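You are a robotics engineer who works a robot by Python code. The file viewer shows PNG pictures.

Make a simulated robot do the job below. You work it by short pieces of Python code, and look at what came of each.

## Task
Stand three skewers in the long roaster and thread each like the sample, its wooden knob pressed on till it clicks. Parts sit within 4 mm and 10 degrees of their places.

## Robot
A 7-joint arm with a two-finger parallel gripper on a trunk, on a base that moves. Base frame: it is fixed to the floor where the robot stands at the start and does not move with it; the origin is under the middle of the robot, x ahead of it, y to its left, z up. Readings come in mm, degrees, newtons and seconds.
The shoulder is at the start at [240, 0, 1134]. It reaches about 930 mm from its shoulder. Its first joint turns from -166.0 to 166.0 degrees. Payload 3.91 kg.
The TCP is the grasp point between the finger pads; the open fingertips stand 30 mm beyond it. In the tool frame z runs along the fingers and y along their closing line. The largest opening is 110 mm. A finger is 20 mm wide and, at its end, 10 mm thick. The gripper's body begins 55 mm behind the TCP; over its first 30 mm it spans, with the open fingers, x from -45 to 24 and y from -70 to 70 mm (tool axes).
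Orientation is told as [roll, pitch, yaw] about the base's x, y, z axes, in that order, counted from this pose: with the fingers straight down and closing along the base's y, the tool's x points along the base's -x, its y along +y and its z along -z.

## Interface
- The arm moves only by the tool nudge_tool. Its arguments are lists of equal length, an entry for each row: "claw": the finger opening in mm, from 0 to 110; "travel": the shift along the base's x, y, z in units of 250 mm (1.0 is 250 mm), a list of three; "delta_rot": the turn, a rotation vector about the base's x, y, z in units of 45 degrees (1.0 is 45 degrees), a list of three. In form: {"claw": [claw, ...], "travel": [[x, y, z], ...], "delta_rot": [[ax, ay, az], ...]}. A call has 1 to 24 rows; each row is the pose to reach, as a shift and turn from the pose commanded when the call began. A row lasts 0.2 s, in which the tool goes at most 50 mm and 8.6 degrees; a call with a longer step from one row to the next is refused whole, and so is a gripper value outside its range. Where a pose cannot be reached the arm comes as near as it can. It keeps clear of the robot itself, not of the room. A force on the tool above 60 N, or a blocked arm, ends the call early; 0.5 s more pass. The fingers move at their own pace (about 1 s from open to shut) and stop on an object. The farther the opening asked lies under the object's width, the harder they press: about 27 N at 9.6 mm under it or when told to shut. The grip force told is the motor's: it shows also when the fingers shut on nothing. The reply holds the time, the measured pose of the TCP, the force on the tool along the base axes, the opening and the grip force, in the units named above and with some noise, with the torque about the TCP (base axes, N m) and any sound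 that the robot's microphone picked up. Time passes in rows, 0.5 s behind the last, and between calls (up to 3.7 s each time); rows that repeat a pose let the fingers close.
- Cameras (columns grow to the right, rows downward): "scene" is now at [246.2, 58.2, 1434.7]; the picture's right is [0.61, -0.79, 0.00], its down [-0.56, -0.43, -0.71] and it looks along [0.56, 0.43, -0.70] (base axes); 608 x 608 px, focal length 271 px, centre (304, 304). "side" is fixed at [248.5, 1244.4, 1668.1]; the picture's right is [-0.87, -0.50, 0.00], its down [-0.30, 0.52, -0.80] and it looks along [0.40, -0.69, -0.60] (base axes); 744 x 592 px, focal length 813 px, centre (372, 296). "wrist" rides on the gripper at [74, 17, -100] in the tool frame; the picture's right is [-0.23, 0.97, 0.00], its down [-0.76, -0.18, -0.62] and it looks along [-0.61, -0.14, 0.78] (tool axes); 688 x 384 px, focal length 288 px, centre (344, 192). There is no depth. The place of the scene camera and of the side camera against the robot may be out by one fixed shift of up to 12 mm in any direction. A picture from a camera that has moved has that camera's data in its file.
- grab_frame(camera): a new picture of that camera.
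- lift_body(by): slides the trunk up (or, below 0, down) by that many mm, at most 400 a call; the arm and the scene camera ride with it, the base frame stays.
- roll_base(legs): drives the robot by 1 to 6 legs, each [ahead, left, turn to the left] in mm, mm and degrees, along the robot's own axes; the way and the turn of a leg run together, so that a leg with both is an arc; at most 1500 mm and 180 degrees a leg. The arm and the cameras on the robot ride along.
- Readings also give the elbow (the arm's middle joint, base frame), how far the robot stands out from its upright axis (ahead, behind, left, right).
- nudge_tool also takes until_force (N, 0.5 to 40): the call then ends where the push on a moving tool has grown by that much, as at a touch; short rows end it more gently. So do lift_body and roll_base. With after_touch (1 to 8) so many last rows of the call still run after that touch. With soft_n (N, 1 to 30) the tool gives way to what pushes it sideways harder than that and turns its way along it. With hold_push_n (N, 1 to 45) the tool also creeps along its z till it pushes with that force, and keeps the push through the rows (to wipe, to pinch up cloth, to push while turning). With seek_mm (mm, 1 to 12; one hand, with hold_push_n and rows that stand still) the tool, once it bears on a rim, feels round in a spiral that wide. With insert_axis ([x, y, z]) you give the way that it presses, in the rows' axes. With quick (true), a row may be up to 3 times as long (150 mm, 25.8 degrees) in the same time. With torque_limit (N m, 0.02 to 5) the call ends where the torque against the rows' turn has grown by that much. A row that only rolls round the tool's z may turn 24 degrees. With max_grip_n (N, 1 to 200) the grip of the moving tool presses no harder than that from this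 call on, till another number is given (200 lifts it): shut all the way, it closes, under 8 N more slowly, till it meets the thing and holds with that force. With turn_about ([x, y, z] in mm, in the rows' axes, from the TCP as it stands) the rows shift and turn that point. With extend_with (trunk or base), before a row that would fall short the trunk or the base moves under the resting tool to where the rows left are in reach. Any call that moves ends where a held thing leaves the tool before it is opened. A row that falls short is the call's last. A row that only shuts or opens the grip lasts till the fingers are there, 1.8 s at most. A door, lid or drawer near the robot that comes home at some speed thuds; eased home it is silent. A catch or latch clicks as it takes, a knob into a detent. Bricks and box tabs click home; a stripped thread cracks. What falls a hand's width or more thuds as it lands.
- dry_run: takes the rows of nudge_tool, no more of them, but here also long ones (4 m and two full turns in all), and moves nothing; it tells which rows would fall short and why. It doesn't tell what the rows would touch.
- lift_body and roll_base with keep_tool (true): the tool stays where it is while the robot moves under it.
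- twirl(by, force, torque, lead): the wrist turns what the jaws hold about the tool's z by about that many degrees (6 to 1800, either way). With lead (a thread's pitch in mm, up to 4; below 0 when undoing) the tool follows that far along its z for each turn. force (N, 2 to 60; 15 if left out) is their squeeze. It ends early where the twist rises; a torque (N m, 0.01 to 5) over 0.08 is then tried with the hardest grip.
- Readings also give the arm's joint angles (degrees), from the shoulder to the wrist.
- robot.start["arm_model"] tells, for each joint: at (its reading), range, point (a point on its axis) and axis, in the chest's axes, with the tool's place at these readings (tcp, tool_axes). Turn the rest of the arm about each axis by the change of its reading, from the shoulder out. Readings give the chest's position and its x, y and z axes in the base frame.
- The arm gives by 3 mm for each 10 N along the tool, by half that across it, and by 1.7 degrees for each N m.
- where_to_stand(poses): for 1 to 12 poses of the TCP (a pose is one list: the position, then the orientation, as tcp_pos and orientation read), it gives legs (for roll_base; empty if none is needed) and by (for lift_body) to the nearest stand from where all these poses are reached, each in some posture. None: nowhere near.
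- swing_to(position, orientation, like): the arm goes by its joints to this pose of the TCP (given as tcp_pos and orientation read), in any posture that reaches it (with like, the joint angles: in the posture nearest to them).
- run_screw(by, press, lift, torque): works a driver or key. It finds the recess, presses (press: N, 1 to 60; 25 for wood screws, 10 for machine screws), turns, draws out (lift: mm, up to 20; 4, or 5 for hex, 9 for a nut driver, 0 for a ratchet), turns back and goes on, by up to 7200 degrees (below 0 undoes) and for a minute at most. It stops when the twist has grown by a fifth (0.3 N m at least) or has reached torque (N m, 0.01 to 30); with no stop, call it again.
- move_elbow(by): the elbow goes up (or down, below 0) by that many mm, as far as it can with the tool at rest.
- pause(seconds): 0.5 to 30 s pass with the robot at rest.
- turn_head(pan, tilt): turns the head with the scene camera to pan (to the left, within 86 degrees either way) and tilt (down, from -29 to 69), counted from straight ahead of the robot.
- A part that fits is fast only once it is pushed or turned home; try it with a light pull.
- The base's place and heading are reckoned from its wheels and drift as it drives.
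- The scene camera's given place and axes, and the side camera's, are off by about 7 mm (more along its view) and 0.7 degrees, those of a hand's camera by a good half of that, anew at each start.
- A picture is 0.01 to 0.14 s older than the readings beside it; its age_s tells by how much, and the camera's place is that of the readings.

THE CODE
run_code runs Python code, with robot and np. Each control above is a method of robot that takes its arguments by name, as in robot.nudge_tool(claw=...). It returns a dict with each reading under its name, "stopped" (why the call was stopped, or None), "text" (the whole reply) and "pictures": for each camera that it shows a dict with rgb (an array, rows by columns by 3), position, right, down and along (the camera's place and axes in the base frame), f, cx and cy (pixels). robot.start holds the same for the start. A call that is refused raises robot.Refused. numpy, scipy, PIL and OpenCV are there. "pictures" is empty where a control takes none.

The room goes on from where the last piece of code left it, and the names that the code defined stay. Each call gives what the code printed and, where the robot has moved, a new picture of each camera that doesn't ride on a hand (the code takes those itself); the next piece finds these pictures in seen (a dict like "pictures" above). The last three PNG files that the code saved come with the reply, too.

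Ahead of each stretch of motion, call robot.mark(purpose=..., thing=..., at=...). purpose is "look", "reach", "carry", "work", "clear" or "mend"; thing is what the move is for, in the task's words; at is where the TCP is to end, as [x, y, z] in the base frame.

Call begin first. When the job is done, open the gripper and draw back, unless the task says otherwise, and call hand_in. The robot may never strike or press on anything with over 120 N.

Request:
begin()

```text
The code runs in /workdir/runs/start0.
time: 0.0
tcp_pos: [396.1, 513.8, 1100.5]
orientation: [0.0, 0.0, 0.1]
ft_force: [-0.6, -0.7, -0.1]
wrist_torque: [0.01, -0.01, 0.0]
width: 109.9
grip_force: 0.0
joint angles: [-117.4, 97.3, 72.2, 88.8, 82.6, 107.8, -153.7]
elbow: [105.4, 334.9, 1188.9]
trunk travel left (down, up): [-649.0, 33.0]
robot x, y, heading: [1.6, 2.6, 0.2]
stands out: [445.0, 340.0, 584.0, 340.0]
chest position: [140.0, -0.4, 1134.5]
chest axes: [[1.0, 0.0, 0.0], [0.0, 1.0, 0.0], [0.0, 0.0, 1.0]]
head pan, tilt: [37.4, 44.7]
at 0 s; pictures: scene, side
```

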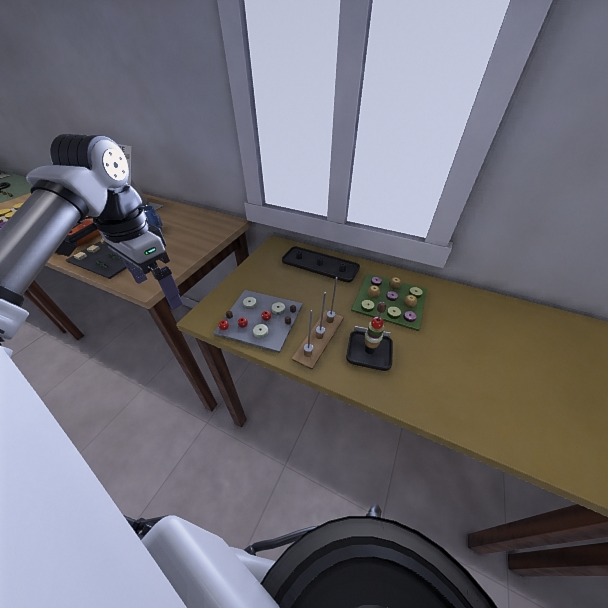

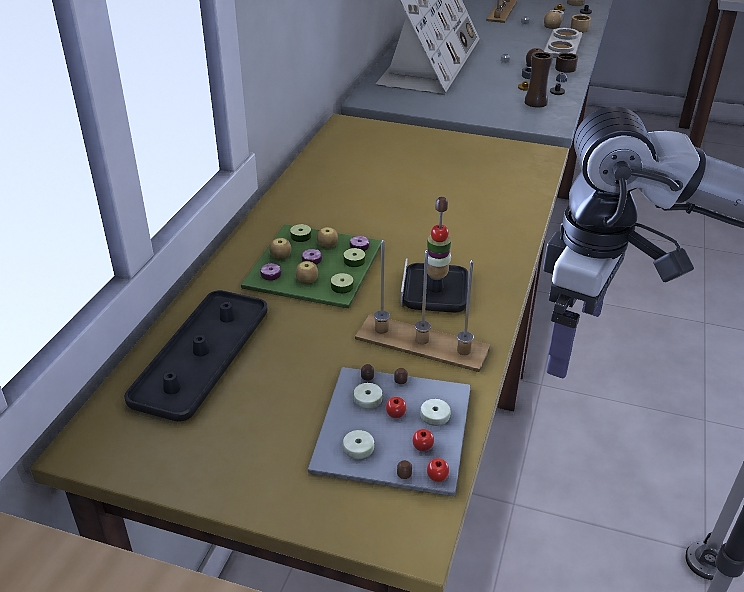

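```python
from PIL import Image
import cv2, json
print(robot.start.keys())
print(robot.start['text'])
print(robot.start['arm_model'])
P=robot.start['pictures']
for k,v in P.items():
    print(k,{a:(b if a!='rgb' else b.shape) for a,b in v.items()})
def crop(pic,box,s,name):
    im=Image.fromarray(pic['rgb'] if isinstance(pic,dict) else pic).crop(box)
    im=im.resize((int(im.width*s),int(im.height*s)),Image.LANCZOS); im.save(name); return im
crop(P['side'],(220,180,520,380),4,'a.png')
crop(P['side'],(280,340,500,510),5,'b.png')
crop(P['scene'],(200,230,440,390),5,'c.png')
```

```text
dict_keys(['stopped', 'text', 'time', 'tcp_pos', 'orientation', 'ft_force', 'wrist_torque', 'width', 'grip_force', 'joint angles', 'elbow', 'trunk travel left (down, up)', 'robot x, y, heading', 'stands out', 'chest position', 'chest axes', 'head pan, tilt', 'pictures', 'arm_model'])
time: 0.0
tcp_pos: [396.1, 513.8, 1100.5]
orientation: [0.0, 0.0, 0.1]
ft_force: [-0.6, -0.7, -0.1]
wrist_torque: [0.01, -0.01, 0.0]
width: 109.9
grip_force: 0.0
joint angles: [-117.4, 97.3, 72.2, 88.8, 82.6, 107.8, -153.7]
elbow: [105.4, 334.9, 1188.9]
trunk travel left (down, up): [-649.0, 33.0]
robot x, y, heading: [1.6, 2.6, 0.2]
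stands out: [445.0, 340.0, 584.0, 340.0]
chest position: [140.0, -0.4, 1134.5]
chest axes: [[1.0, 0.0, 0.0], [0.0, 1.0, 0.0], [0.0, 0.0, 1.0]]
head pan, tilt: [37.4, 44.7]
{'at': [-117.42, 97.32, 72.18, 88.82, 82.63, 107.82, -153.72], 'range': [[-164.0, 164.0], [-66.0, 124.0], [-147.0, 147.0], [2.0, 147.0], [-164.0, 164.0], [-115.0, 115.0], [-172.0, 172.0]], 'point': [[100.0, 0.0, 100.0], [100.0, 0.0, 0.0], [50.7, 95.1, 13.8], [-34.0, 331.2, 56.6], [47.6, 410.6, 96.1], [256.5, 513.9, 171.0], [256.5, 513.8, 101.0]], 'axis': [[0.0, 0.0, -1.0], [0.8876, 0.4606, 0.0], [-0.4568, 0.8804, 0.1274], [0.2158, 0.2486, -0.9443], [0.8534, 0.422, 0.3061], [-0.443, 0.8965, -0.001], [0.0006, -0.0008, -1.0]], 'slides': [False, False, False, False, False, False, False], 'tcp': [256.6, 513.7, -33.9], 'tool_axes': [[-1.0, -0.0003, -0.0006], [-0.0003, 1.0, -0.0008], [0.0006, -0.0008, -1.0]]}
scene {'position': array([ 246.2,   58.2, 1434.7]), 'right': array([ 0.6078, -0.7941,  0.    ]), 'down': array([-0.5587, -0.4276, -0.7106]), 'along': array([ 0.5643,  0.4319, -0.7036]), 'f': 271.3, 'cx': 304.0, 'cy': 304.0, 'age_s': 0.022, 'rgb': (608, 608, 3)}
wrist {'position': array([ 322.9,  529.4, 1200.1]), 'right': array([ 2.260e-01,  9.741e-01, -3.000e-04]), 'down': array([ 0.7625, -0.1768,  0.6224]), 'along': array([ 0.6063, -0.1409, -0.7827]), 'f': 287.9, 'cx': 344.0, 'cy': 192.0, 'age_s': 0.031, 'rgb': (384, 688, 3)}
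side {'position': array([ 248.5, 1244.4, 1668.1]), 'right': array([-0.8657, -0.5006,  0.    ]), 'down': array([-0.301 ,  0.5206, -0.799 ]), 'along': array([ 0.3999, -0.6917, -0.6013]), 'f': 813.3, 'cx': 372.0, 'cy': 296.0, 'age_s': 0.063, 'rgb': (592, 744, 3)}
at 0 s; pictures: a.png, b.png, c.png
```

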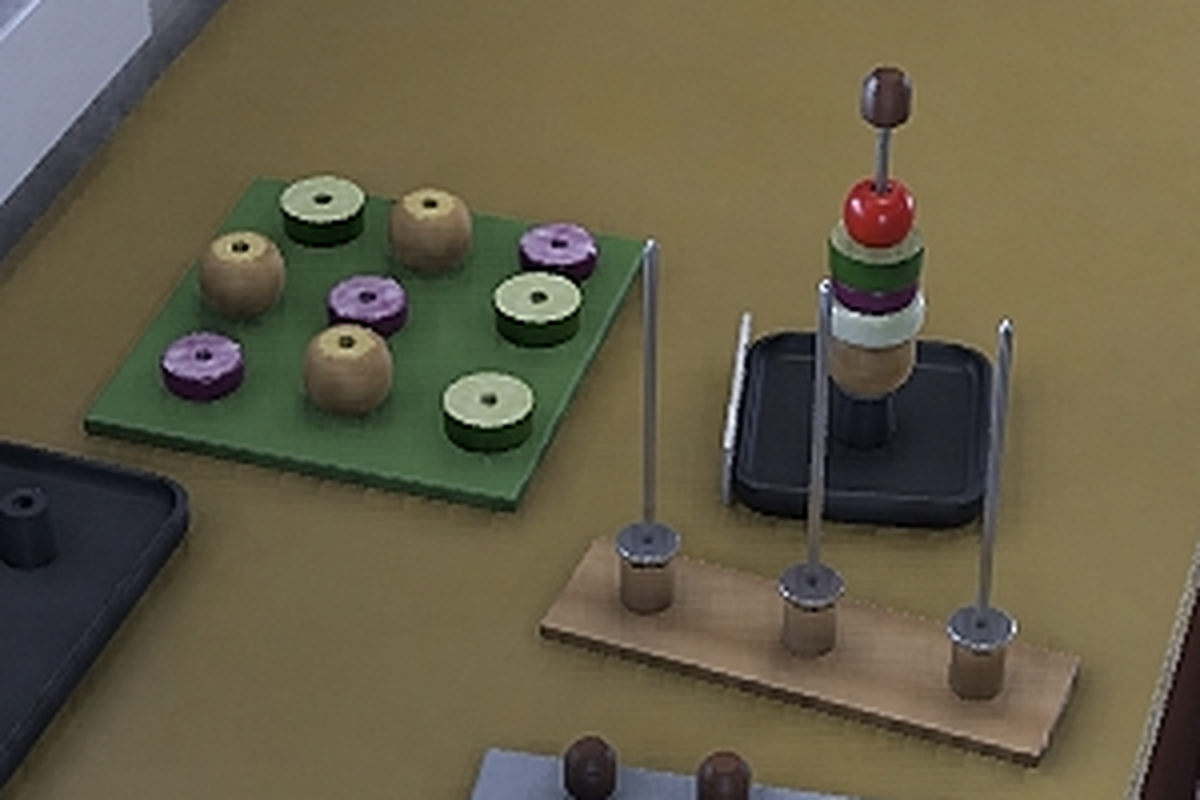

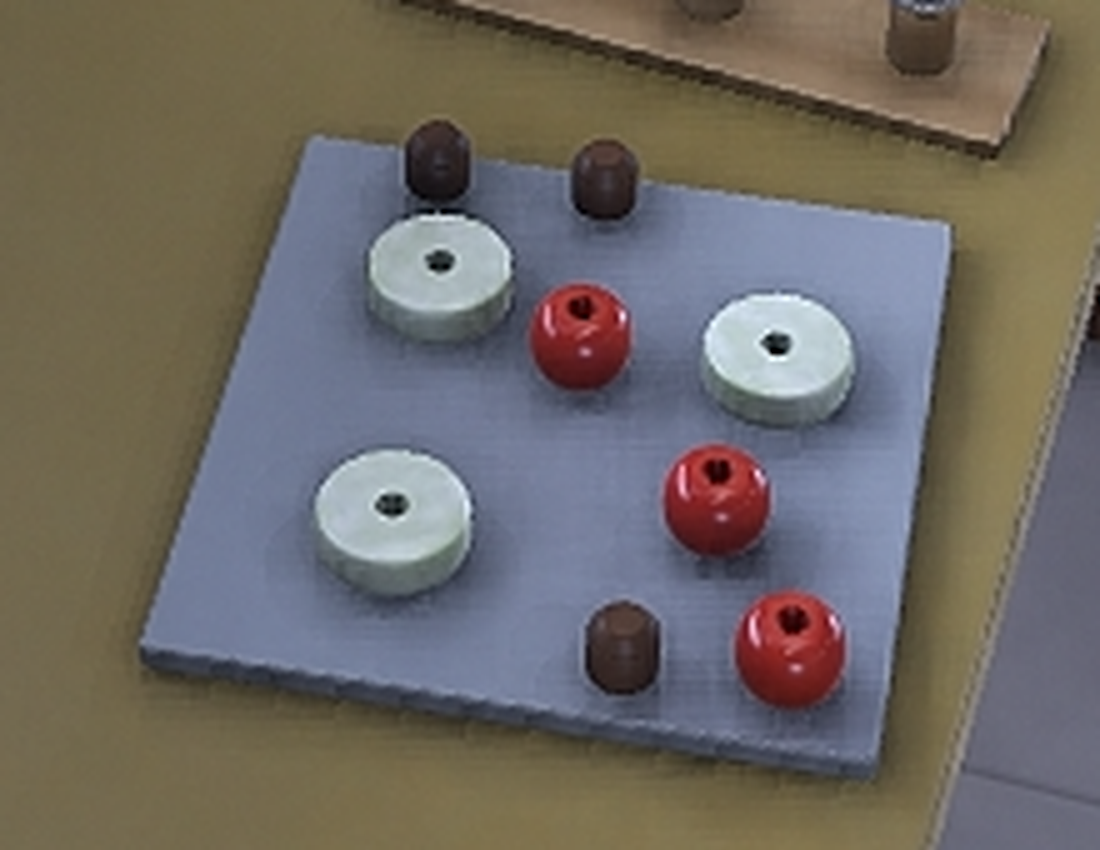

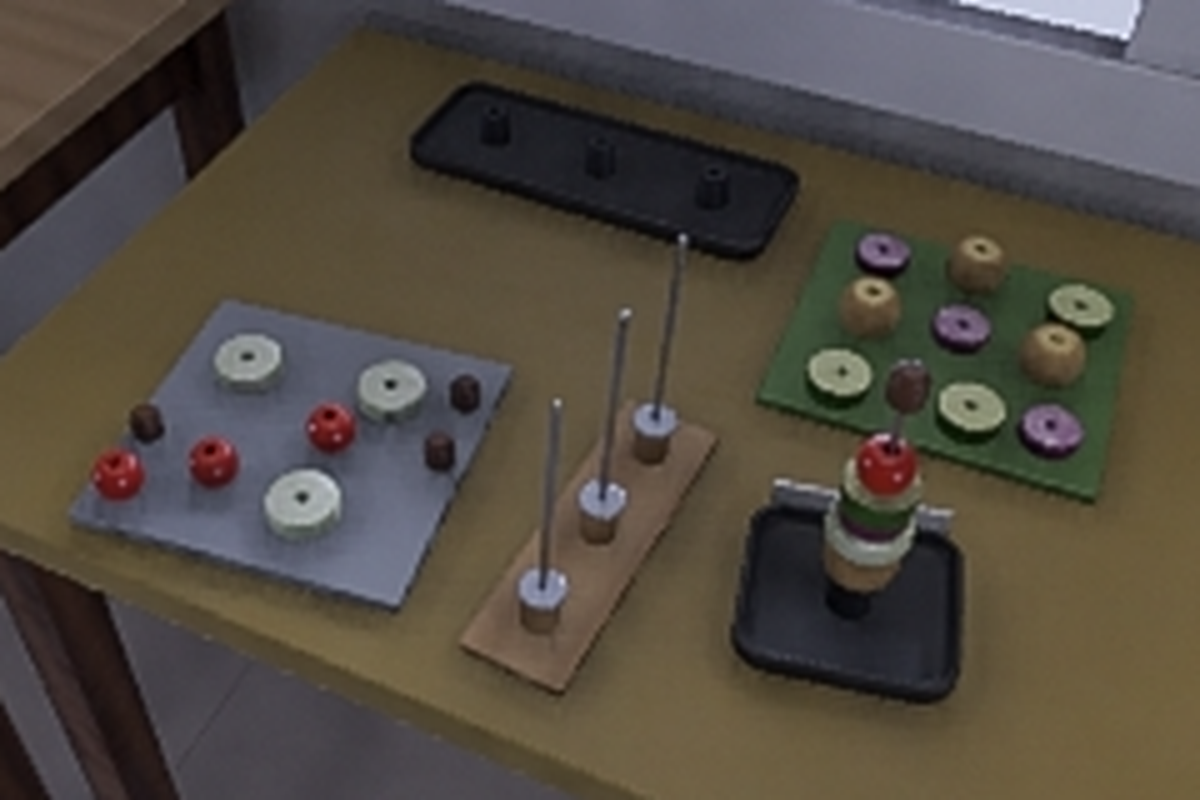

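```python
def ray(c,u,v):
    d=c['along']+c['right']*(u-c['cx'])/c['f']+c['down']*(v-c['cy'])/c['f']
    return np.array(c['position'],float),d/np.linalg.norm(d)
def proj(c,p):
    q=np.array(p,float)-c['position']; z=q@c['along']
    return np.array([c['cx']+c['f']*(q@c['right'])/z,c['cy']+c['f']*(q@c['down'])/z])
def tri(obs):
    A=np.zeros((3,3));b=np.zeros(3);R=[]
    for c,u,v in obs:
        o,d=ray(c,u,v);M=np.eye(3)-np.outer(d,d);A+=M;b+=M@o;R.append((o,M))
    p=np.linalg.solve(A,b)
    return p,[float(np.linalg.norm(M@(p-o))) for o,M in R]
def onz(c,u,v,z):
    o,d=ray(c,u,v);return o+d*(z-o[2])/d[2]
S,C=P['side'],P['scene']
A=lambda x,y:(220+x/4,180+y/4)
B=lambda x,y:(280+x/5,340+y/5)
Cc=lambda x,y:(200+x/5,230+y/5)
pts={
'tip1':(A(651,243),Cc(683,238)),'tip2':(A(826,284),Cc(625,313)),'tip3':(A(1006,324),Cc(557,403)),
'col1':(A(648,541),Cc(655,420)),'col2':(A(811,582),Cc(603,496)),'col3':(A(981,625),Cc(543,589)),
'sampleknob':(A(887,97),Cc(908,385)),
'zA':(A(322,199),Cc(1081,305)),'zB':(A(538,297),Cc(971,405)),'zC':(A(489,400),Cc(840,372)),
'pA':(A(429,204),Cc(1057,338)),'pB':(A(241,247),Cc(981,248)),'pC':(A(347,342),Cc(873,290)),
'oA':(A(558,244),Cc(1051,424)),'oB':(A(368,297),Cc(962,324)),'oC':(A(204,355),Cc(882,249)),
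'wA':(B(440,261),Cc(391,384)),'wB':(B(777,344),Cc(301,497)),'wC':(B(391,504),Cc(247,356)),
'tA':(B(582,306),Cc(331,414)),'tB':(B(717,470),Cc(213,448)),'tC':(B(793,620),Cc(117,461)),
'kA':(B(438,160),Cc(465,393)),'kB':(B(605,180),Cc(440,452)),'kC':(B(623,648),Cc(146,423)),
's1':((226,305),Cc(714,172)),'s2':((199.5,339),Cc(600,142)),'s3':((170.5,376.5),Cc(495,110)),
'gb1':(B(140,650),Cc(228,301)),'gb2':(B(880,762),Cc(72,515)),'gb3':(B(950,226),Cc(397,600)),'gb4':(B(312,137),Cc(513,367)),
}
W={}
for k,(a,b) in pts.items():
    p,e=tri([(S,*a),(C,*b)]);W[k]=p;print(k,p.round(1),np.round(e,1))
w=robot.grab_frame(camera='wrist')
print(w.keys())
Image.fromarray(w['pictures']['wrist']['rgb']).resize((1376,768),Image.LANCZOS).save('a.png')
crop(P['side'],(110,270,290,430),6,'b.png')
crop(P['side'],(390,185,490,320),8,'c.png')
```

```text
tip1 [752.6 331.  980.8] [7.9 7.9]
tip2 [682.7 321.3 981.2] [6.7 6.7]
tip3 [612.3 311.4 981.1] [7.3 7.3]
col1 [749.7 334.6 839.3] [8.2 8.2]
col2 [680.1 324.8 840.1] [7.6 7.6]
col3 [608.9 313.7 838.8] [8.6 8.6]
sampleknob [723.4 186.3 980.8] [7.2 7.2]
zA [1023.1  170.7  827.1] [7.8 7.8]
zB [890.  190.4 827.3] [7.8 7.8]
zC [867.2 269.6 826.8] [8. 8.]
pA [963.4 168.3 842.3] [7.5 7.5]
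pB [1017.3  244.3  843.4] [7.5 7.5]
pC [932.6 283.1 843.4] [7.5 7.5]
oA [906.8 144.6 825.1] [7.6 7.6]
oB [959.2 227.1 825. ] [8. 8.]
oC [995.8 304.6 826.7] [7.9 7.9]
wA [684.5 490.5 827. ] [8.5 8.5]
wB [582.6 470.6 826.9] [8.6 8.6]
wC [647.  580.9 827.5] [8.7 8.7]
tA [634.8 494.9 837.5] [7.8 7.8]
tB [571.9 531.6 837. ] [7.8 7.8]
tC [530.1 568.9 836.7] [7.5 7.5]
kA [709.  450.1 824.1] [8.4 8.4]
kB [661.2 431.  823.1] [8.2 8.2]
kC [568.8 590.4 823.6] [8.4 8.4]
s1 [988.8 440.  837.5] [8.4 8.4]
s2 [970.4 529.9 836.5] [8.8 8.8]
s3 [952.9 618.8 837. ] [7.4 7.4]
gb1 [688.5 646.4 809.4] [7.9 7.9]
gb2 [497.6 579.4 810.1] [7.5 7.5]
gb3 [567.  384.9 812.6] [7.1 7.1]
gb4 [756.  448.4 811.1] [8.1 8.1]
dict_keys(['stopped', 'text', 'taken', 'pictures'])
at 0 s; pictures: a.png, b.png, c.png
```

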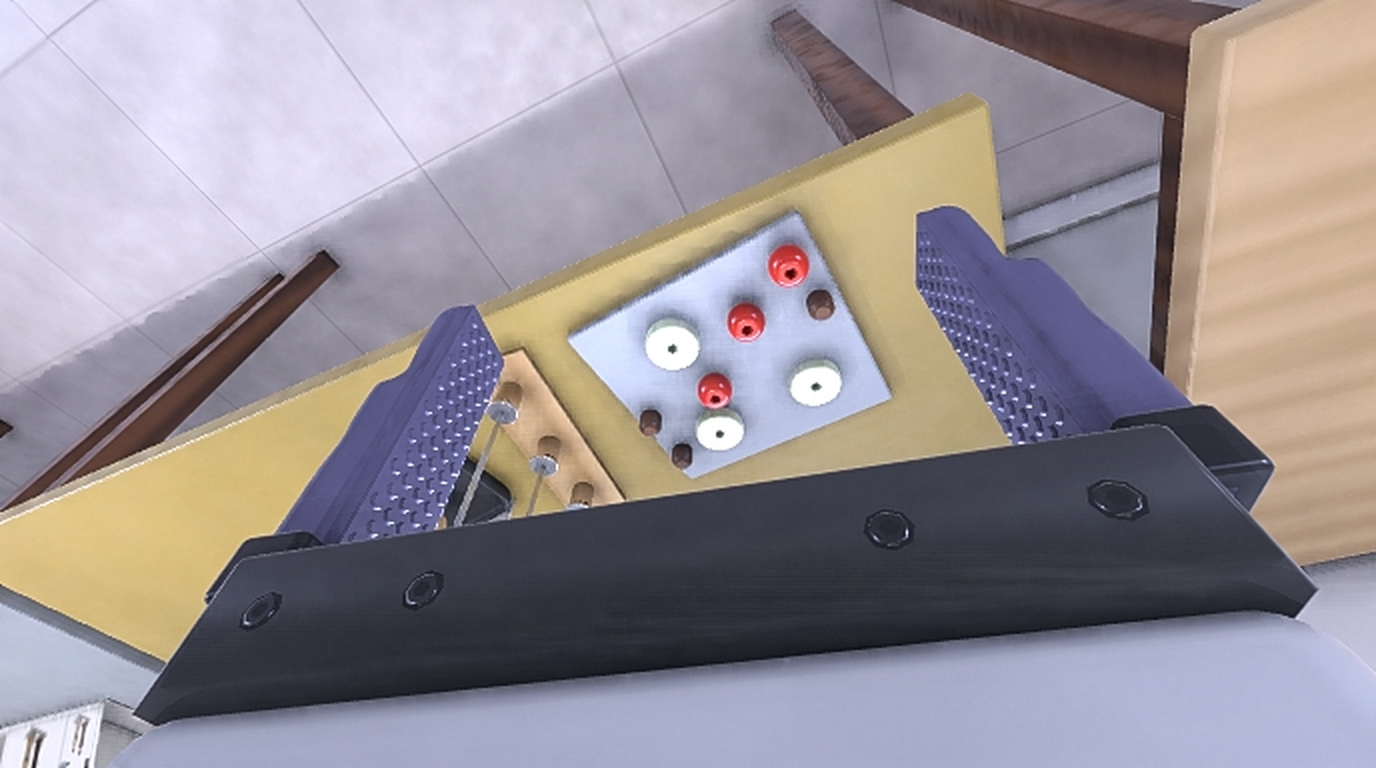

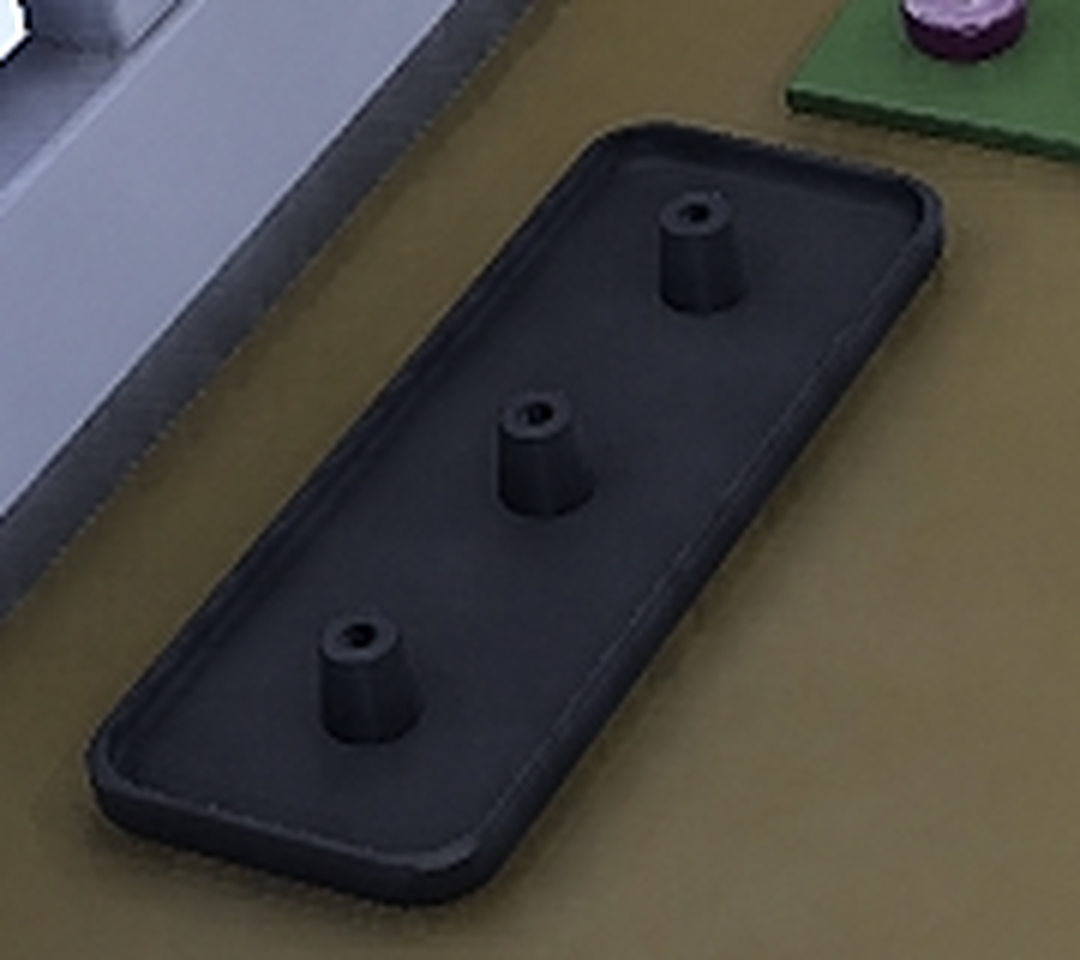

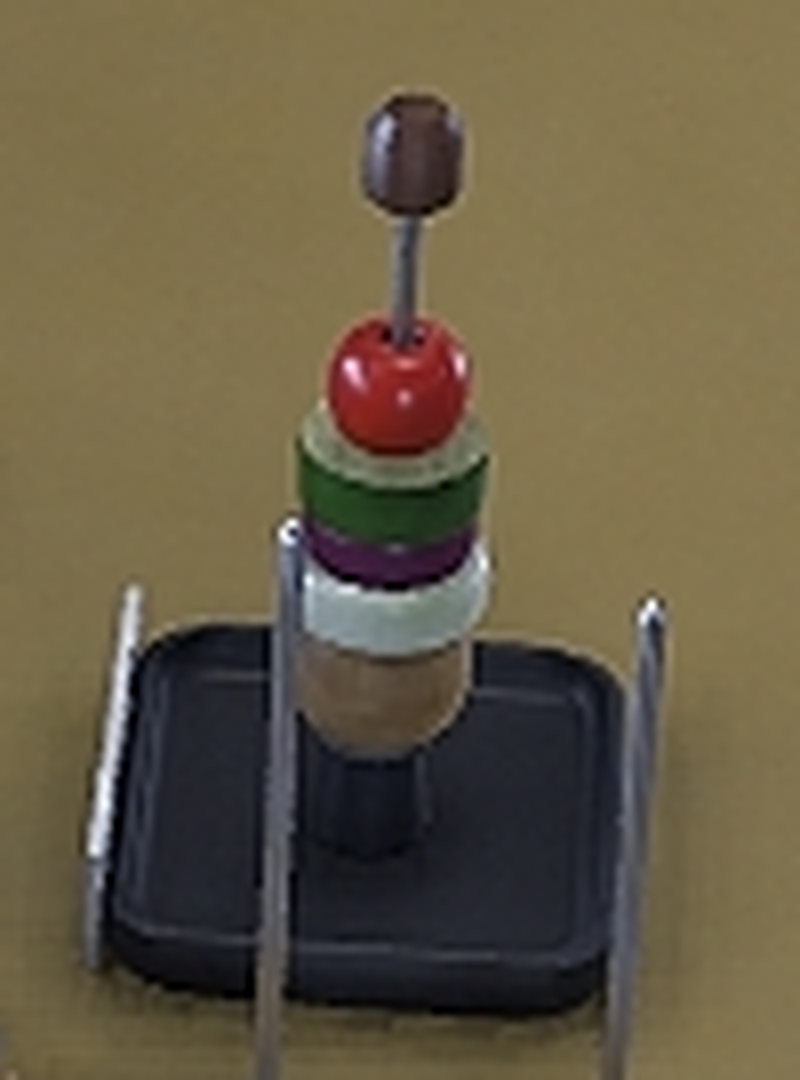

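```python
for nm,uv in {'front-left':(445,586),'front-right':(568,148),'back-left':(33,468),'back-right':(335,114)}.items():
    print(nm,onz(S,*uv,803).round())
print('sill', tri([(S,256,154),(C,452,246)]), tri([(S,258,190),(C,444,268)]))
def avg(cam,n=6):
    fr=[robot.grab_frame(camera=cam)['pictures'][cam] for i in range(n)]
    o=dict(fr[0]); o['rgb']=np.mean([f['rgb'] for f in fr],0).round().astype(np.uint8)
    for k in ('position','right','down','along'): o[k]=np.mean([f[k] for f in fr],0)
    o['_sd']=np.std([f['position'] for f in fr],0); o['_sda']=np.std([f['along'] for f in fr],0);o['_sdrgb']=np.std([f['rgb'] for f in fr],0).mean()
    return o
w0=avg('wrist');s0=avg('side');c0=avg('scene')
for o in (w0,s0,c0): print(o['position'],o['_sd'],o['_sda'],o['_sdrgb'])
print(w['text'],w['taken'])
crop(s0,(520,90,744,400),4,'a.png')
crop(w0,(100,80,640,300),2.6,'b.png')
crop(c0,(80,170,220,320),7,'c.png')
```

```text
front-left [458. 707. 803.]
front-right [ 715. -477.  803.]
back-left [1031.  826.  803.]
back-right [1286. -364.  803.]
sill (array([1144.3045445 ,  137.63608804,  948.17663623]), [1.3151190052111703, 1.315119005211359]) (array([1150.76425538,  132.15605917,  861.45663932]), [4.8211726856579205, 4.8211726856578085])
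[ 322.9  529.4 1200.1] [5.68434189e-14 0.00000000e+00 2.27373675e-13] [0.00000000e+00 0.00000000e+00 1.11022302e-16] 6.084321291399782
[ 248.5 1244.4 1668.1] [0.00000000e+00 2.27373675e-13 2.27373675e-13] [0.00000000e+00 0.00000000e+00 1.11022302e-16] 0.6672579348310859
[ 246.2   58.2 1434.7] [2.84217094e-14 7.10542736e-15 0.00000000e+00] [1.11022302e-16 0.00000000e+00 1.11022302e-16] 0.6630040332166258
taken
at 0 s; pictures: a.png, b.png, c.png
```

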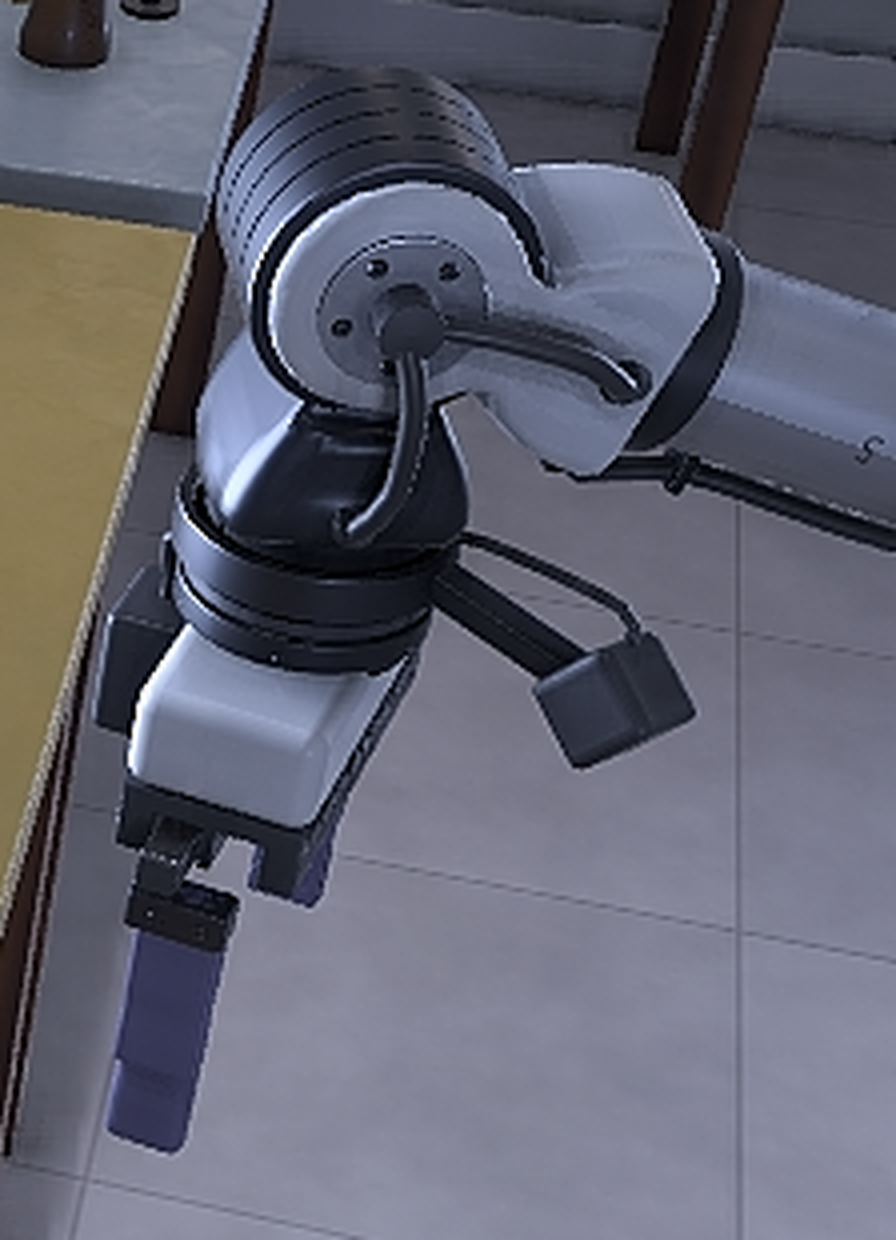

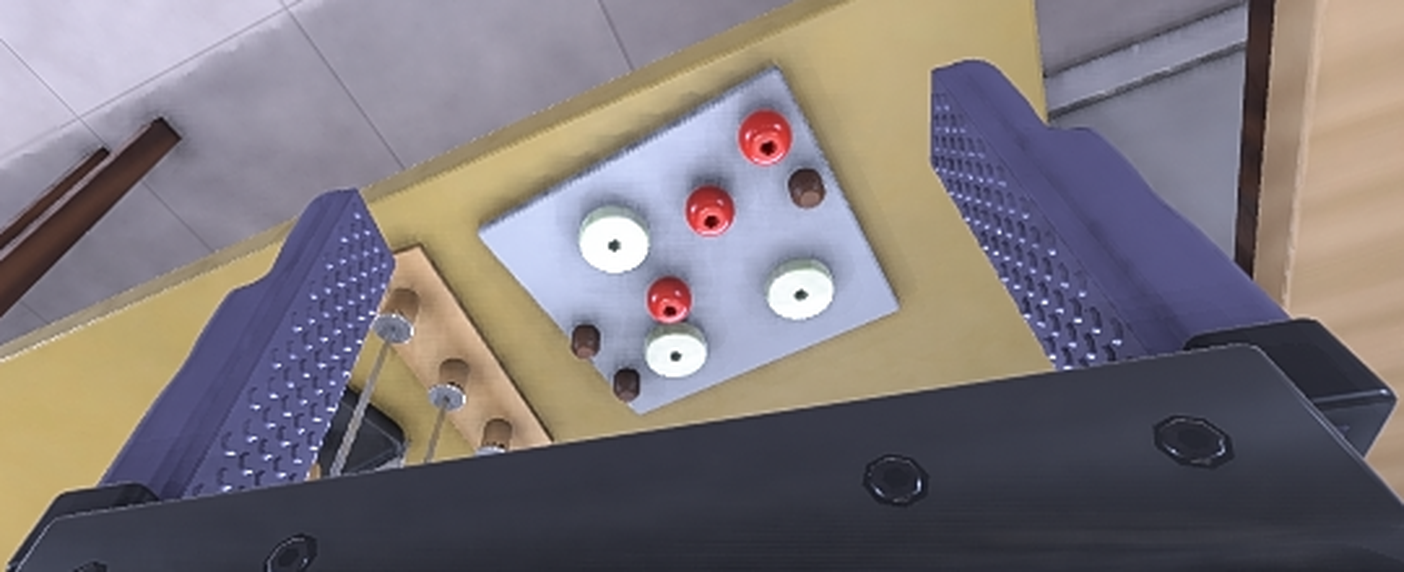

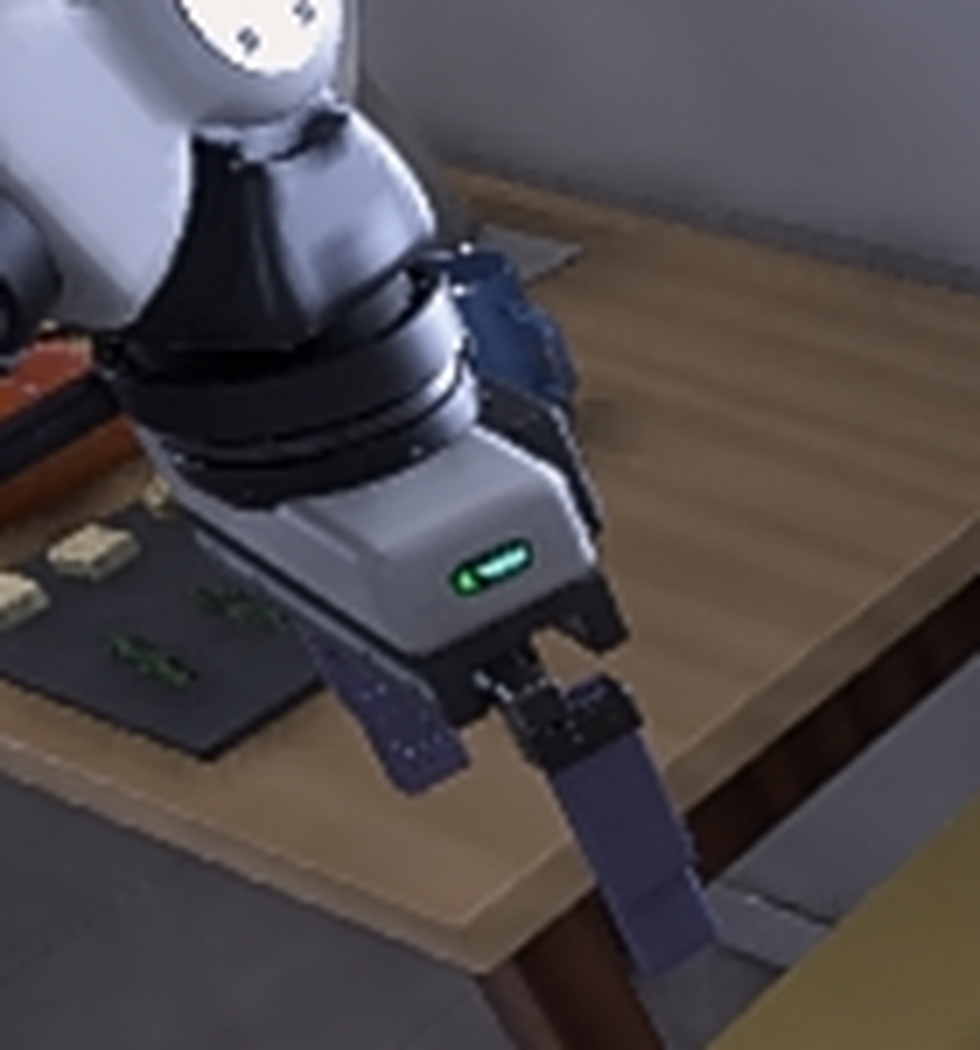

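```python
import time
from scipy.spatial.transform import Rotation as Rot, Slerp
from scipy.optimize import least_squares
AM=robot.start['arm_model']
q0=np.array(AM['at']);JP=np.array(AM['point']);JA=np.array(AM['axis']);JA/=np.linalg.norm(JA,axis=1)[:,None];JR=np.array(AM['range'])
def fk(q):
    R=np.eye(3);t=np.zeros(3);pts=[]
    for i in range(7):
        pts.append(R@JP[i]+t)
        Ri=Rot.from_rotvec(JA[i]*np.radians(q[i]-q0[i])).as_matrix()
        t=t+R@(JP[i]-Ri@JP[i]);R=R@Ri
    return R@np.array(AM['tcp'])+t,R@np.array(AM['tool_axes']).T,np.array(pts)
def Rpt(psi,th=30):
    p,t=np.radians([psi,th])
    z=np.array([np.sin(t)*np.cos(p),np.sin(t)*np.sin(p),-np.cos(t)]);x=np.array([np.cos(t)*np.cos(p),np.cos(t)*np.sin(p),np.sin(t)])
    return np.c_[x,np.cross(z,x),z]
R0=np.diag([-1.,1,-1])
def ori2R(o): return Rot.from_euler('xyz',o,degrees=True).as_matrix()@R0
def R2ori(R): return Rot.from_matrix(R@R0.T).as_euler('xyz',degrees=True)
def ik(p,R,qs):
    mid=JR.mean(1);half=(JR[:,1]-JR[:,0])/2
    def f(q):
        a,b,_=fk(q)
        return np.r_[a-p,Rot.from_matrix(b@R.T).as_rotvec()*300,0.3*((q-mid)/half)**3,0.002*(q-qs)]
    r=least_squares(f,np.clip(qs,JR[:,0]+.1,JR[:,1]-.1),bounds=(JR[:,0],JR[:,1]))
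    return r.x,np.linalg.norm(r.fun[:6])
print(R2ori(Rpt(12)))
print('wood table corner',onz(C,148,308,803).round(), onz(C,247,222,803).round(), onz(C,40,262,803).round())
tests=[('tip3',W['tip3']+[0,0,-60],20),('tip3up',W['tip3']+[0,0,20],20),('s3',W['s3']+[0,0,30],12),('s3up',W['s3']+[0,0,200],12),('s1up',W['s1']+[0,0,200],12),('zA',W['zA'],-20),('oA',W['oA'],-35),('tC',W['tC'],40),('wB',W['wB'],20),('wBup',W['wB']+[0,0,150],20)]
for (bx,by,hd) in [(43,229,12),(60,200,12),(90,150,20)]:
    print(bx,by,hd)
    Rb=Rot.from_euler('z',hd,degrees=True).as_matrix();ch=np.array([bx,by,0])+Rb@[140,0,1134.5]
    for nm,p,psi in tests:
        q,e=ik(Rb.T@(p-ch),Rb.T@Rpt(psi),np.array([-70,100,72,100,82,80,0.]))
        print('  ',nm,q.round(),round(e,1),(Rb@fk(q)[2][3]+ch).round())
```

```text
[   0.   30. -168.]
wood table corner [429. 839. 803.] [1029.  999.  803.] [ 309. 1411.  803.]
43 229 12
   tip3 [-62.  77.  94. 147. 128. 100. -89.] 27.2 [ 410.  606. 1054.]
   tip3up [-65. 122.  87. 147.  99.  67. -99.] 24.9 [ 382.  566. 1328.]
   s3 [-46.  80.  88.  58. 106.  57. -14.] 0.0 [ 494.  563. 1074.]
   s3up [-46.  92.  80.  59. 100.  71. -13.] 0.0 [ 497.  566. 1154.]
   s1up [-36.  94.  82.  70. 106.  74. -35.] 0.0 [ 546.  520. 1162.]
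   zA [-11.  77.  91.  57. 110.  54. -19.] 0.0 [ 615.  382. 1056.]
   oA [-26.  74.  93.  88. 115.  58. -20.] 0.0 [ 573.  463. 1036.]
   tC [-114.   78.  110.  141.  140.   72.  -63.] 0.0 [ 100.  581. 1046.]
   wB [-102.   74.  113.  144.  143.   72.  -57.] 0.0 [ 167.  605. 1024.]
   wBup [-98.  86.  84. 147. 111.  80. -58.] 9.0 [ 188.  629. 1114.]
60 200 12
   tip3 [-69.  71.  92. 147. 129. 102. -78.] 40.6 [ 380.  580. 1015.]
   tip3up [-73. 124.  86. 147.  96.  62. -92.] 37.6 [ 357.  543. 1338.]
   s3 [-49.  80.  88.  58. 105.  57. -11.] 0.0 [ 496.  544. 1072.]
   s3up [-49.  92.  79.  59.  99.  71. -10.] 0.0 [ 500.  547. 1153.]
   s1up [-40.  93.  82.  72. 106.  74. -34.] 0.0 [ 543.  511. 1160.]
   zA [-17.  77.  91.  64. 111.  55. -20.] 0.0 [ 619.  389. 1053.]
   oA [-31.  74.  94.  93. 116.  58. -19.] 0.0 [ 570.  461. 1032.]
   tC [-119.   77.  109.  138.  137.   69.  -56.] 0.0 [  93.  536. 1045.]
   wB [-109.   74.  113.  143.  140.   69.  -50.] 0.0 [ 148.  561. 1023.]
   wBup [-105.   86.   84.  147.  110.   77.  -51.] 3.9 [ 161.  586. 1115.]
90 150 20
   tip3 [-67.  67.  91. 147. 129. 103. -71.] 55.7 [367. 561. 994.]
   tip3up [-71. 124.  85. 147.  93.  60. -85.] 51.8 [ 344.  529. 1339.]
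   s3 [-45.  80.  88.  61. 105.  57. -10.] 0.0 [ 497.  539. 1071.]
   s3up [-45.  92.  79.  62.  98.  71.  -9.] 0.0 [ 501.  542. 1151.]
   s1up [-36.  93.  81.  77. 105.  74. -34.] 0.0 [ 544.  512. 1158.]
   zA [-14.  77.  92.  72. 113.  56. -22.] 0.0 [ 625.  399. 1050.]
   oA [-28.  73.  95.  98. 117.  59. -19.] 0.0 [ 573.  463. 1028.]
   tC [-116.   76.  108.  138.  135.   68.  -49.] 0.0 [  91.  499. 1038.]
   wB [-107.   73.  113.  143.  138.   68.  -43.] 0.0 [ 136.  524. 1018.]
   wBup [-103.   87.   85.  147.  108.   74.  -46.] 4.9 [ 148.  552. 1121.]
at 0 s; pictures: none, as the robot has not moved
```

```python
LOG=[]
def show(r,keys=('stopped','time','tcp_pos','orientation','ft_force','wrist_torque','width','grip_force','joint angles','elbow')):
    print(' | '.join(f'{k}: {r.get(k)}' for k in keys))
    extra=[l for l in r['text'].split('\n') if l.split(':')[0] not in robot.start.keys()]
    if extra: print('  >>',extra)
robot.mark(purpose='reach',thing='skewer',at=[396,514,1100])
r=robot.roll_base(legs=[[25,251,0]],keep_tool=True)
print(r['text']); print(r['pictures'].keys())
w1=avg('wrist');s1=avg('side');c1=avg('scene')
for o in (w1,s1,c1): print(o['position'],o['right'],o['along'],o['_sd'])
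crop(w1,(0,0,688,384),2,'a.png')
```

```text
time: 1.1
tcp_pos: [395.3, 513.1, 1100.4]
orientation: [-0.1, 0.0, 0.1]
ft_force: [-0.5, -0.1, -0.2]
wrist_torque: [0.04, -0.02, -0.02]
width: 109.9
grip_force: 0.0
joint angles: [-117.7, 97.3, 72.1, 89.5, 82.5, 107.8, -154.1]
elbow: [104.5, 333.7, 1190.1]
trunk travel left (down, up): [-649.0, 33.0]
robot x, y, heading: [-0.8, 3.4, -0.0]
stands out: [445.0, 340.0, 581.0, 340.0]
chest position: [140.0, 2.3, 1134.6]
chest axes: [[1.0, 0.0, 0.0], [0.0, 1.0, -0.0002], [0.0, 0.0002, 1.0]]
head pan, tilt: [37.4, 44.7]
cut short: leg 1
dict_keys([])
[ 322.9  528.1 1201.7] [ 0.2273  0.9738 -0.0022] [ 0.6066 -0.1433 -0.782 ] [5.68434189e-14 0.00000000e+00 0.00000000e+00]
[ 248.5 1244.4 1668.1] [-0.8657 -0.5006  0.    ] [ 0.3999 -0.6917 -0.6013] [0.00000000e+00 2.27373675e-13 2.27373675e-13]
[ 246.2   60.4 1434.7] [ 6.078e-01 -7.941e-01  1.000e-04] [ 0.5643  0.4318 -0.7036] [2.84217094e-14 0.00000000e+00 0.00000000e+00]
at 1 s; pictures: scene, side, a.png
```

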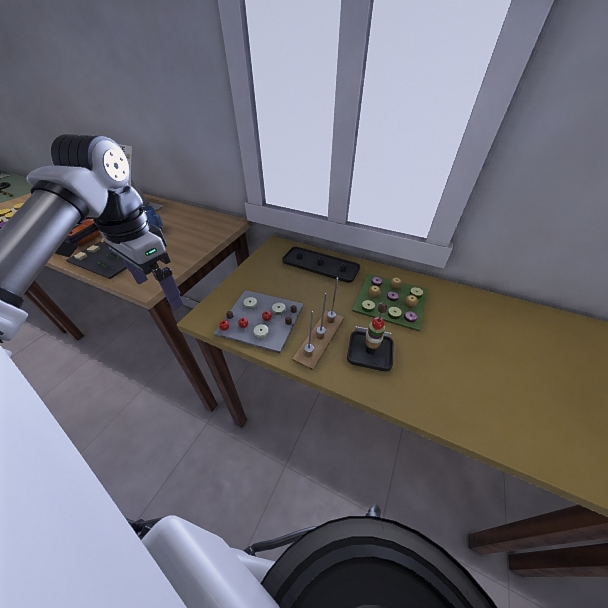

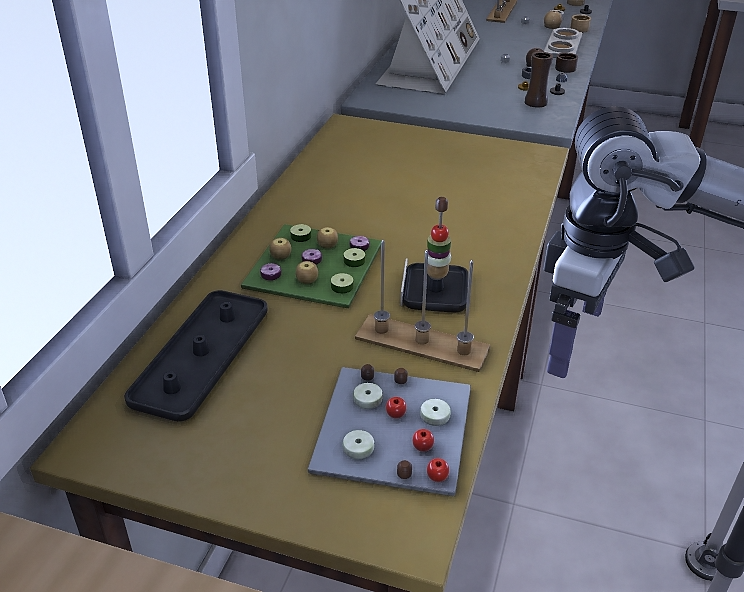

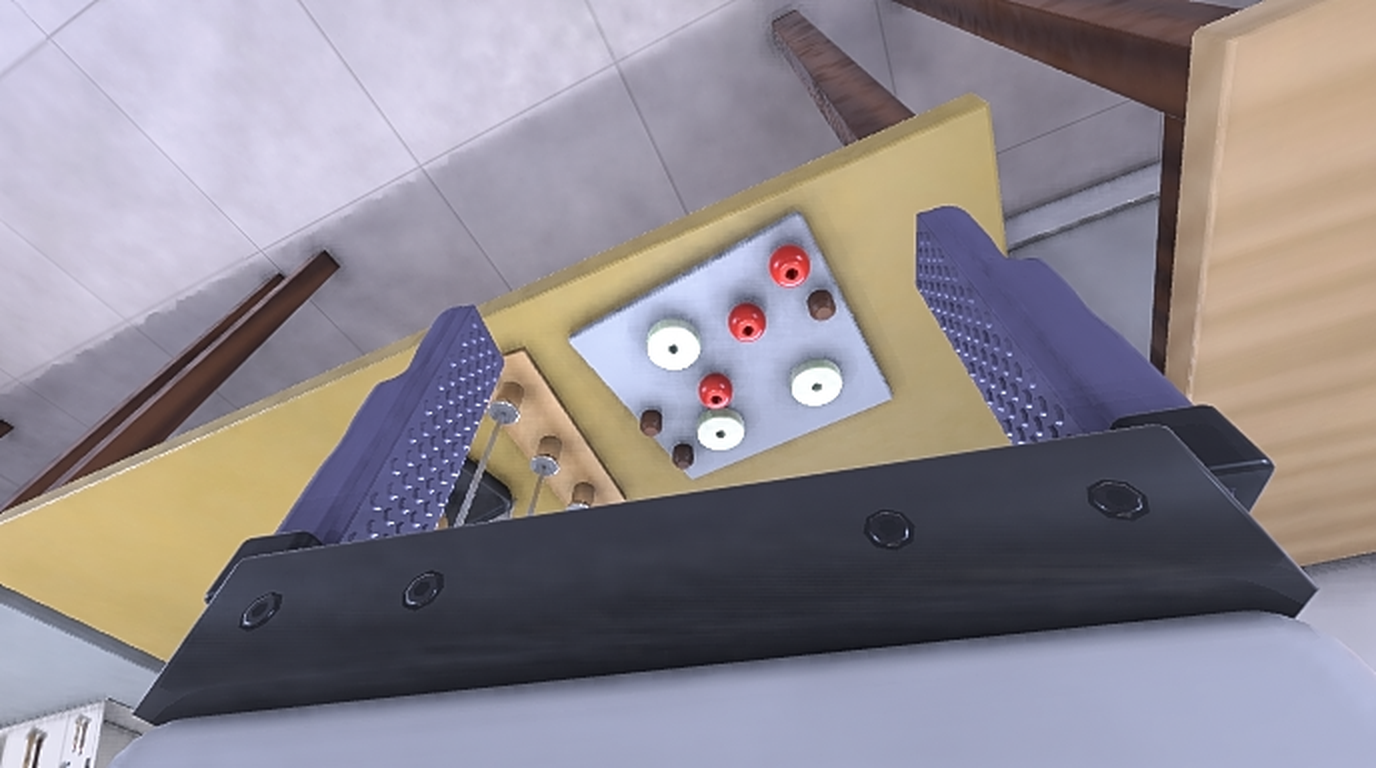

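```python
d=robot.dry_run(claw=[110]*5,travel=[[-25/250*k/5,-251/250*k/5,0] for k in range(1,6)],delta_rot=[[0,0,0]]*5)
print(d['text'])
off=np.array([25,251,0])
def pose(p,psi,th=30): return [float(x) for x in np.r_[p,R2ori(Rpt(psi,th))]]
tests=[('tip3',W['tip3']+[0,0,-60],55),('tip3up',W['tip3']+[0,0,20],55),('tip3b',W['tip3']+[0,0,-60],-30),('s3',W['s3']+[0,0,30],20),('s3up',W['s3']+[0,0,200],20),('s1up',W['s1']+[0,0,200],12),('zA',W['zA'],-20),('oA',W['oA'],-35),('tC',W['tC'],40),('wB',W['wB'],40),('wBup',W['wB']+[0,0,150],40)]
print(robot.where_to_stand(poses=[pose(p,psi) for _,p,psi in tests])['text'])
for nm,p,psi in tests:
    q,e=ik(p-off-[140,0,1134.5],Rpt(psi),np.array([-70,100,72,100,82,80,0.]))
    print(nm,q.round(),round(e,1),robot.where_to_stand(poses=[pose(p-off,psi)])['text'].replace('\n',' '))
```

```text
would fall short: row 1, 2, 3, 4, 5 (row 1: the arm would meet the robot's body; short by 23.0 mm and 0.0 degrees; another posture of the arm reaches the last pose; with extend_with the robot looks for a place from which the rows are in reach)
legs: None
by: None
tip3 [ -66.   99.  100.  144.  115.   97. -134.] 0.0 legs: [] by: 0.0
tip3up [ -69.  106.   86.  143.  100.   99. -129.] 0.0 legs: [] by: 0.0
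tip3b [-97.  80.  95. 145. 109.  67. -20.] 0.0 legs: [] by: 0.0
s3 [-54.  81.  89.  49. 107.  56. -18.] 0.0 legs: [[75.0, 75.0, 0.0]] by: 0.0
s3up [-54.  93.  81.  49. 102.  70. -16.] 0.0 legs: [[75.0, 75.0, 0.0]] by: 0.0
s1up [-46.  93.  82.  63. 105.  72. -30.] 0.0 legs: [[75.0, 0.0, 0.0]] by: 0.0
zA [-23.  77.  89.  53. 107.  53. -13.] 0.0 legs: [[150.0, 0.0, 0.0]] by: 0.0
oA [-39.  74.  93.  86. 113.  57. -15.] 0.0 legs: [] by: 0.0
tC [-124.   79.  108.  136.  137.   69.  -60.] 0.0 legs: [] by: 0.0
wB [-105.   80.  113.  140.  144.   78.  -83.] 0.0 legs: [] by: 0.0
wBup [-105.   93.   87.  145.  115.   85.  -81.] 0.0 legs: [] by: 0.0
at 1 s; pictures: scene, side
```

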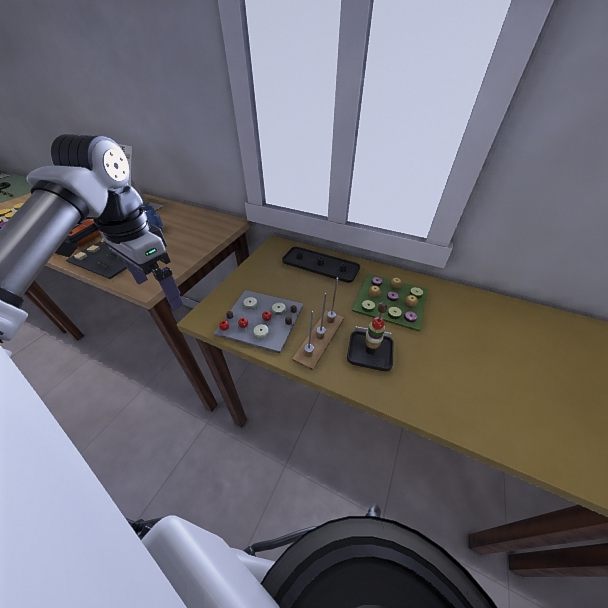

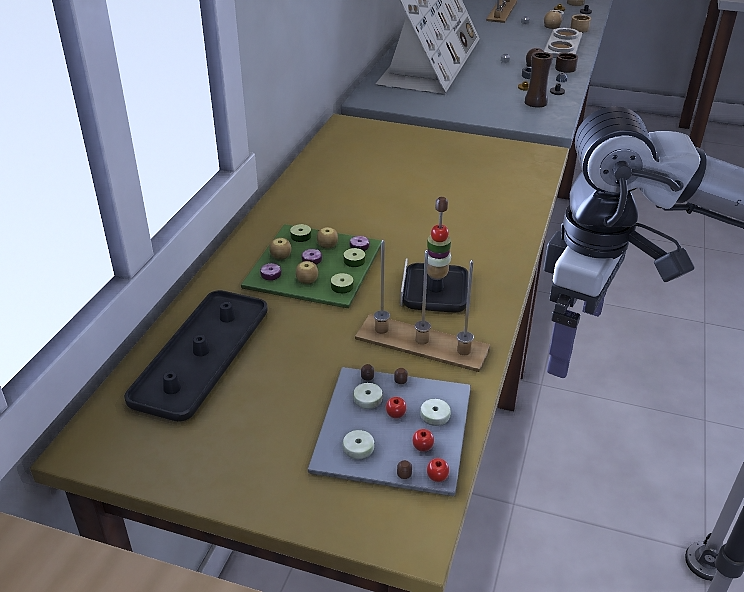

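```python
CMD={'p':np.array([396.0,513.6,1100.5]),'R':ori2R([0,0,0.1])}
def torows(ps,Rs,p0=None,Rr=None):
    p0=CMD['p'] if p0 is None else p0; Rr=CMD['R'] if Rr is None else Rr
    return [[float(x) for x in (np.array(p)-p0)/250] for p in ps],[[float(x) for x in np.degrees(Rot.from_matrix(R@Rr.T).as_rotvec())/45] for R in Rs]
def dry(seq,base=(0,0,0)):
    Rb=Rot.from_euler('z',base[2],degrees=True).as_matrix();o=np.array([base[0],base[1],0])
    ps=[Rb.T@(np.array(s[0],float)-o) for s in seq];Rs=[Rb.T@Rpt(*s[1:]) for s in seq]
    t,dr=torows(ps,Rs)
    return robot.dry_run(claw=[60]*len(seq),travel=t,delta_rot=dr)['text']
# far and near limits straight ahead of the shoulder (present stand)
lead=[([520,400,1080],120,10),([650,200,1050],50,25)]
for z in (1030,870,830):
    print(z,dry(lead+[([x,0,z],0,30) for x in (900,980,1000,1010,1020,1030,1040,1050,1060)]))
for z in (1000,920,830):
    print(z,dry(lead+[([x,0,z],0,30) for x in (760,720,700,680,660,640,620,600,580)]))
```

```text
1030 would fall short: row 3 (row 3: joint 2, 7 at its end (1 is at the shoulder); short by 222.0 mm and 215.0 degrees; another posture of the arm reaches the last pose; with extend_with the robot looks for a place from which the rows are in reach)
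870 would fall short: row 3 (row 3: joint 2, 7 at its end (1 is at the shoulder); short by 255.0 mm and 216.0 degrees; another posture of the arm reaches the last pose; with extend_with the robot looks for a place from which the rows are in reach)
830 would fall short: row 3, 11 (row 3: joint 2, 7 at its end (1 is at the shoulder); short by 269.0 mm and 216.0 degrees; the last pose is in reach with the trunk moved by -50.0 mm; with extend_with the robot looks for a place from which the rows are in reach)
1000 would fall short: row 3, 10, 11 (row 3: joint 2, 7 at its end (1 is at the shoulder); short by 166.0 mm and 219.0 degrees; the last pose is in reach with the trunk moved by -100.0 mm; with extend_with the robot looks for a place from which the rows are in reach)
920 would fall short: row 3, 10, 11 (row 3: joint 2, 7 at its end (1 is at the shoulder); short by 187.0 mm and 220.0 degrees; the last pose is in reach with the trunk moved by -200.0 mm; with extend_with the robot looks for a place from which the rows are in reach)
830 would fall short: row 3, 11 (row 3: joint 2, 7 at its end (1 is at the shoulder); short by 226.0 mm and 221.0 degrees; the last pose is in reach with the trunk moved by -300.0 mm; with extend_with the robot looks for a place from which the rows are in reach)
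at 1 s; pictures: scene, side
```

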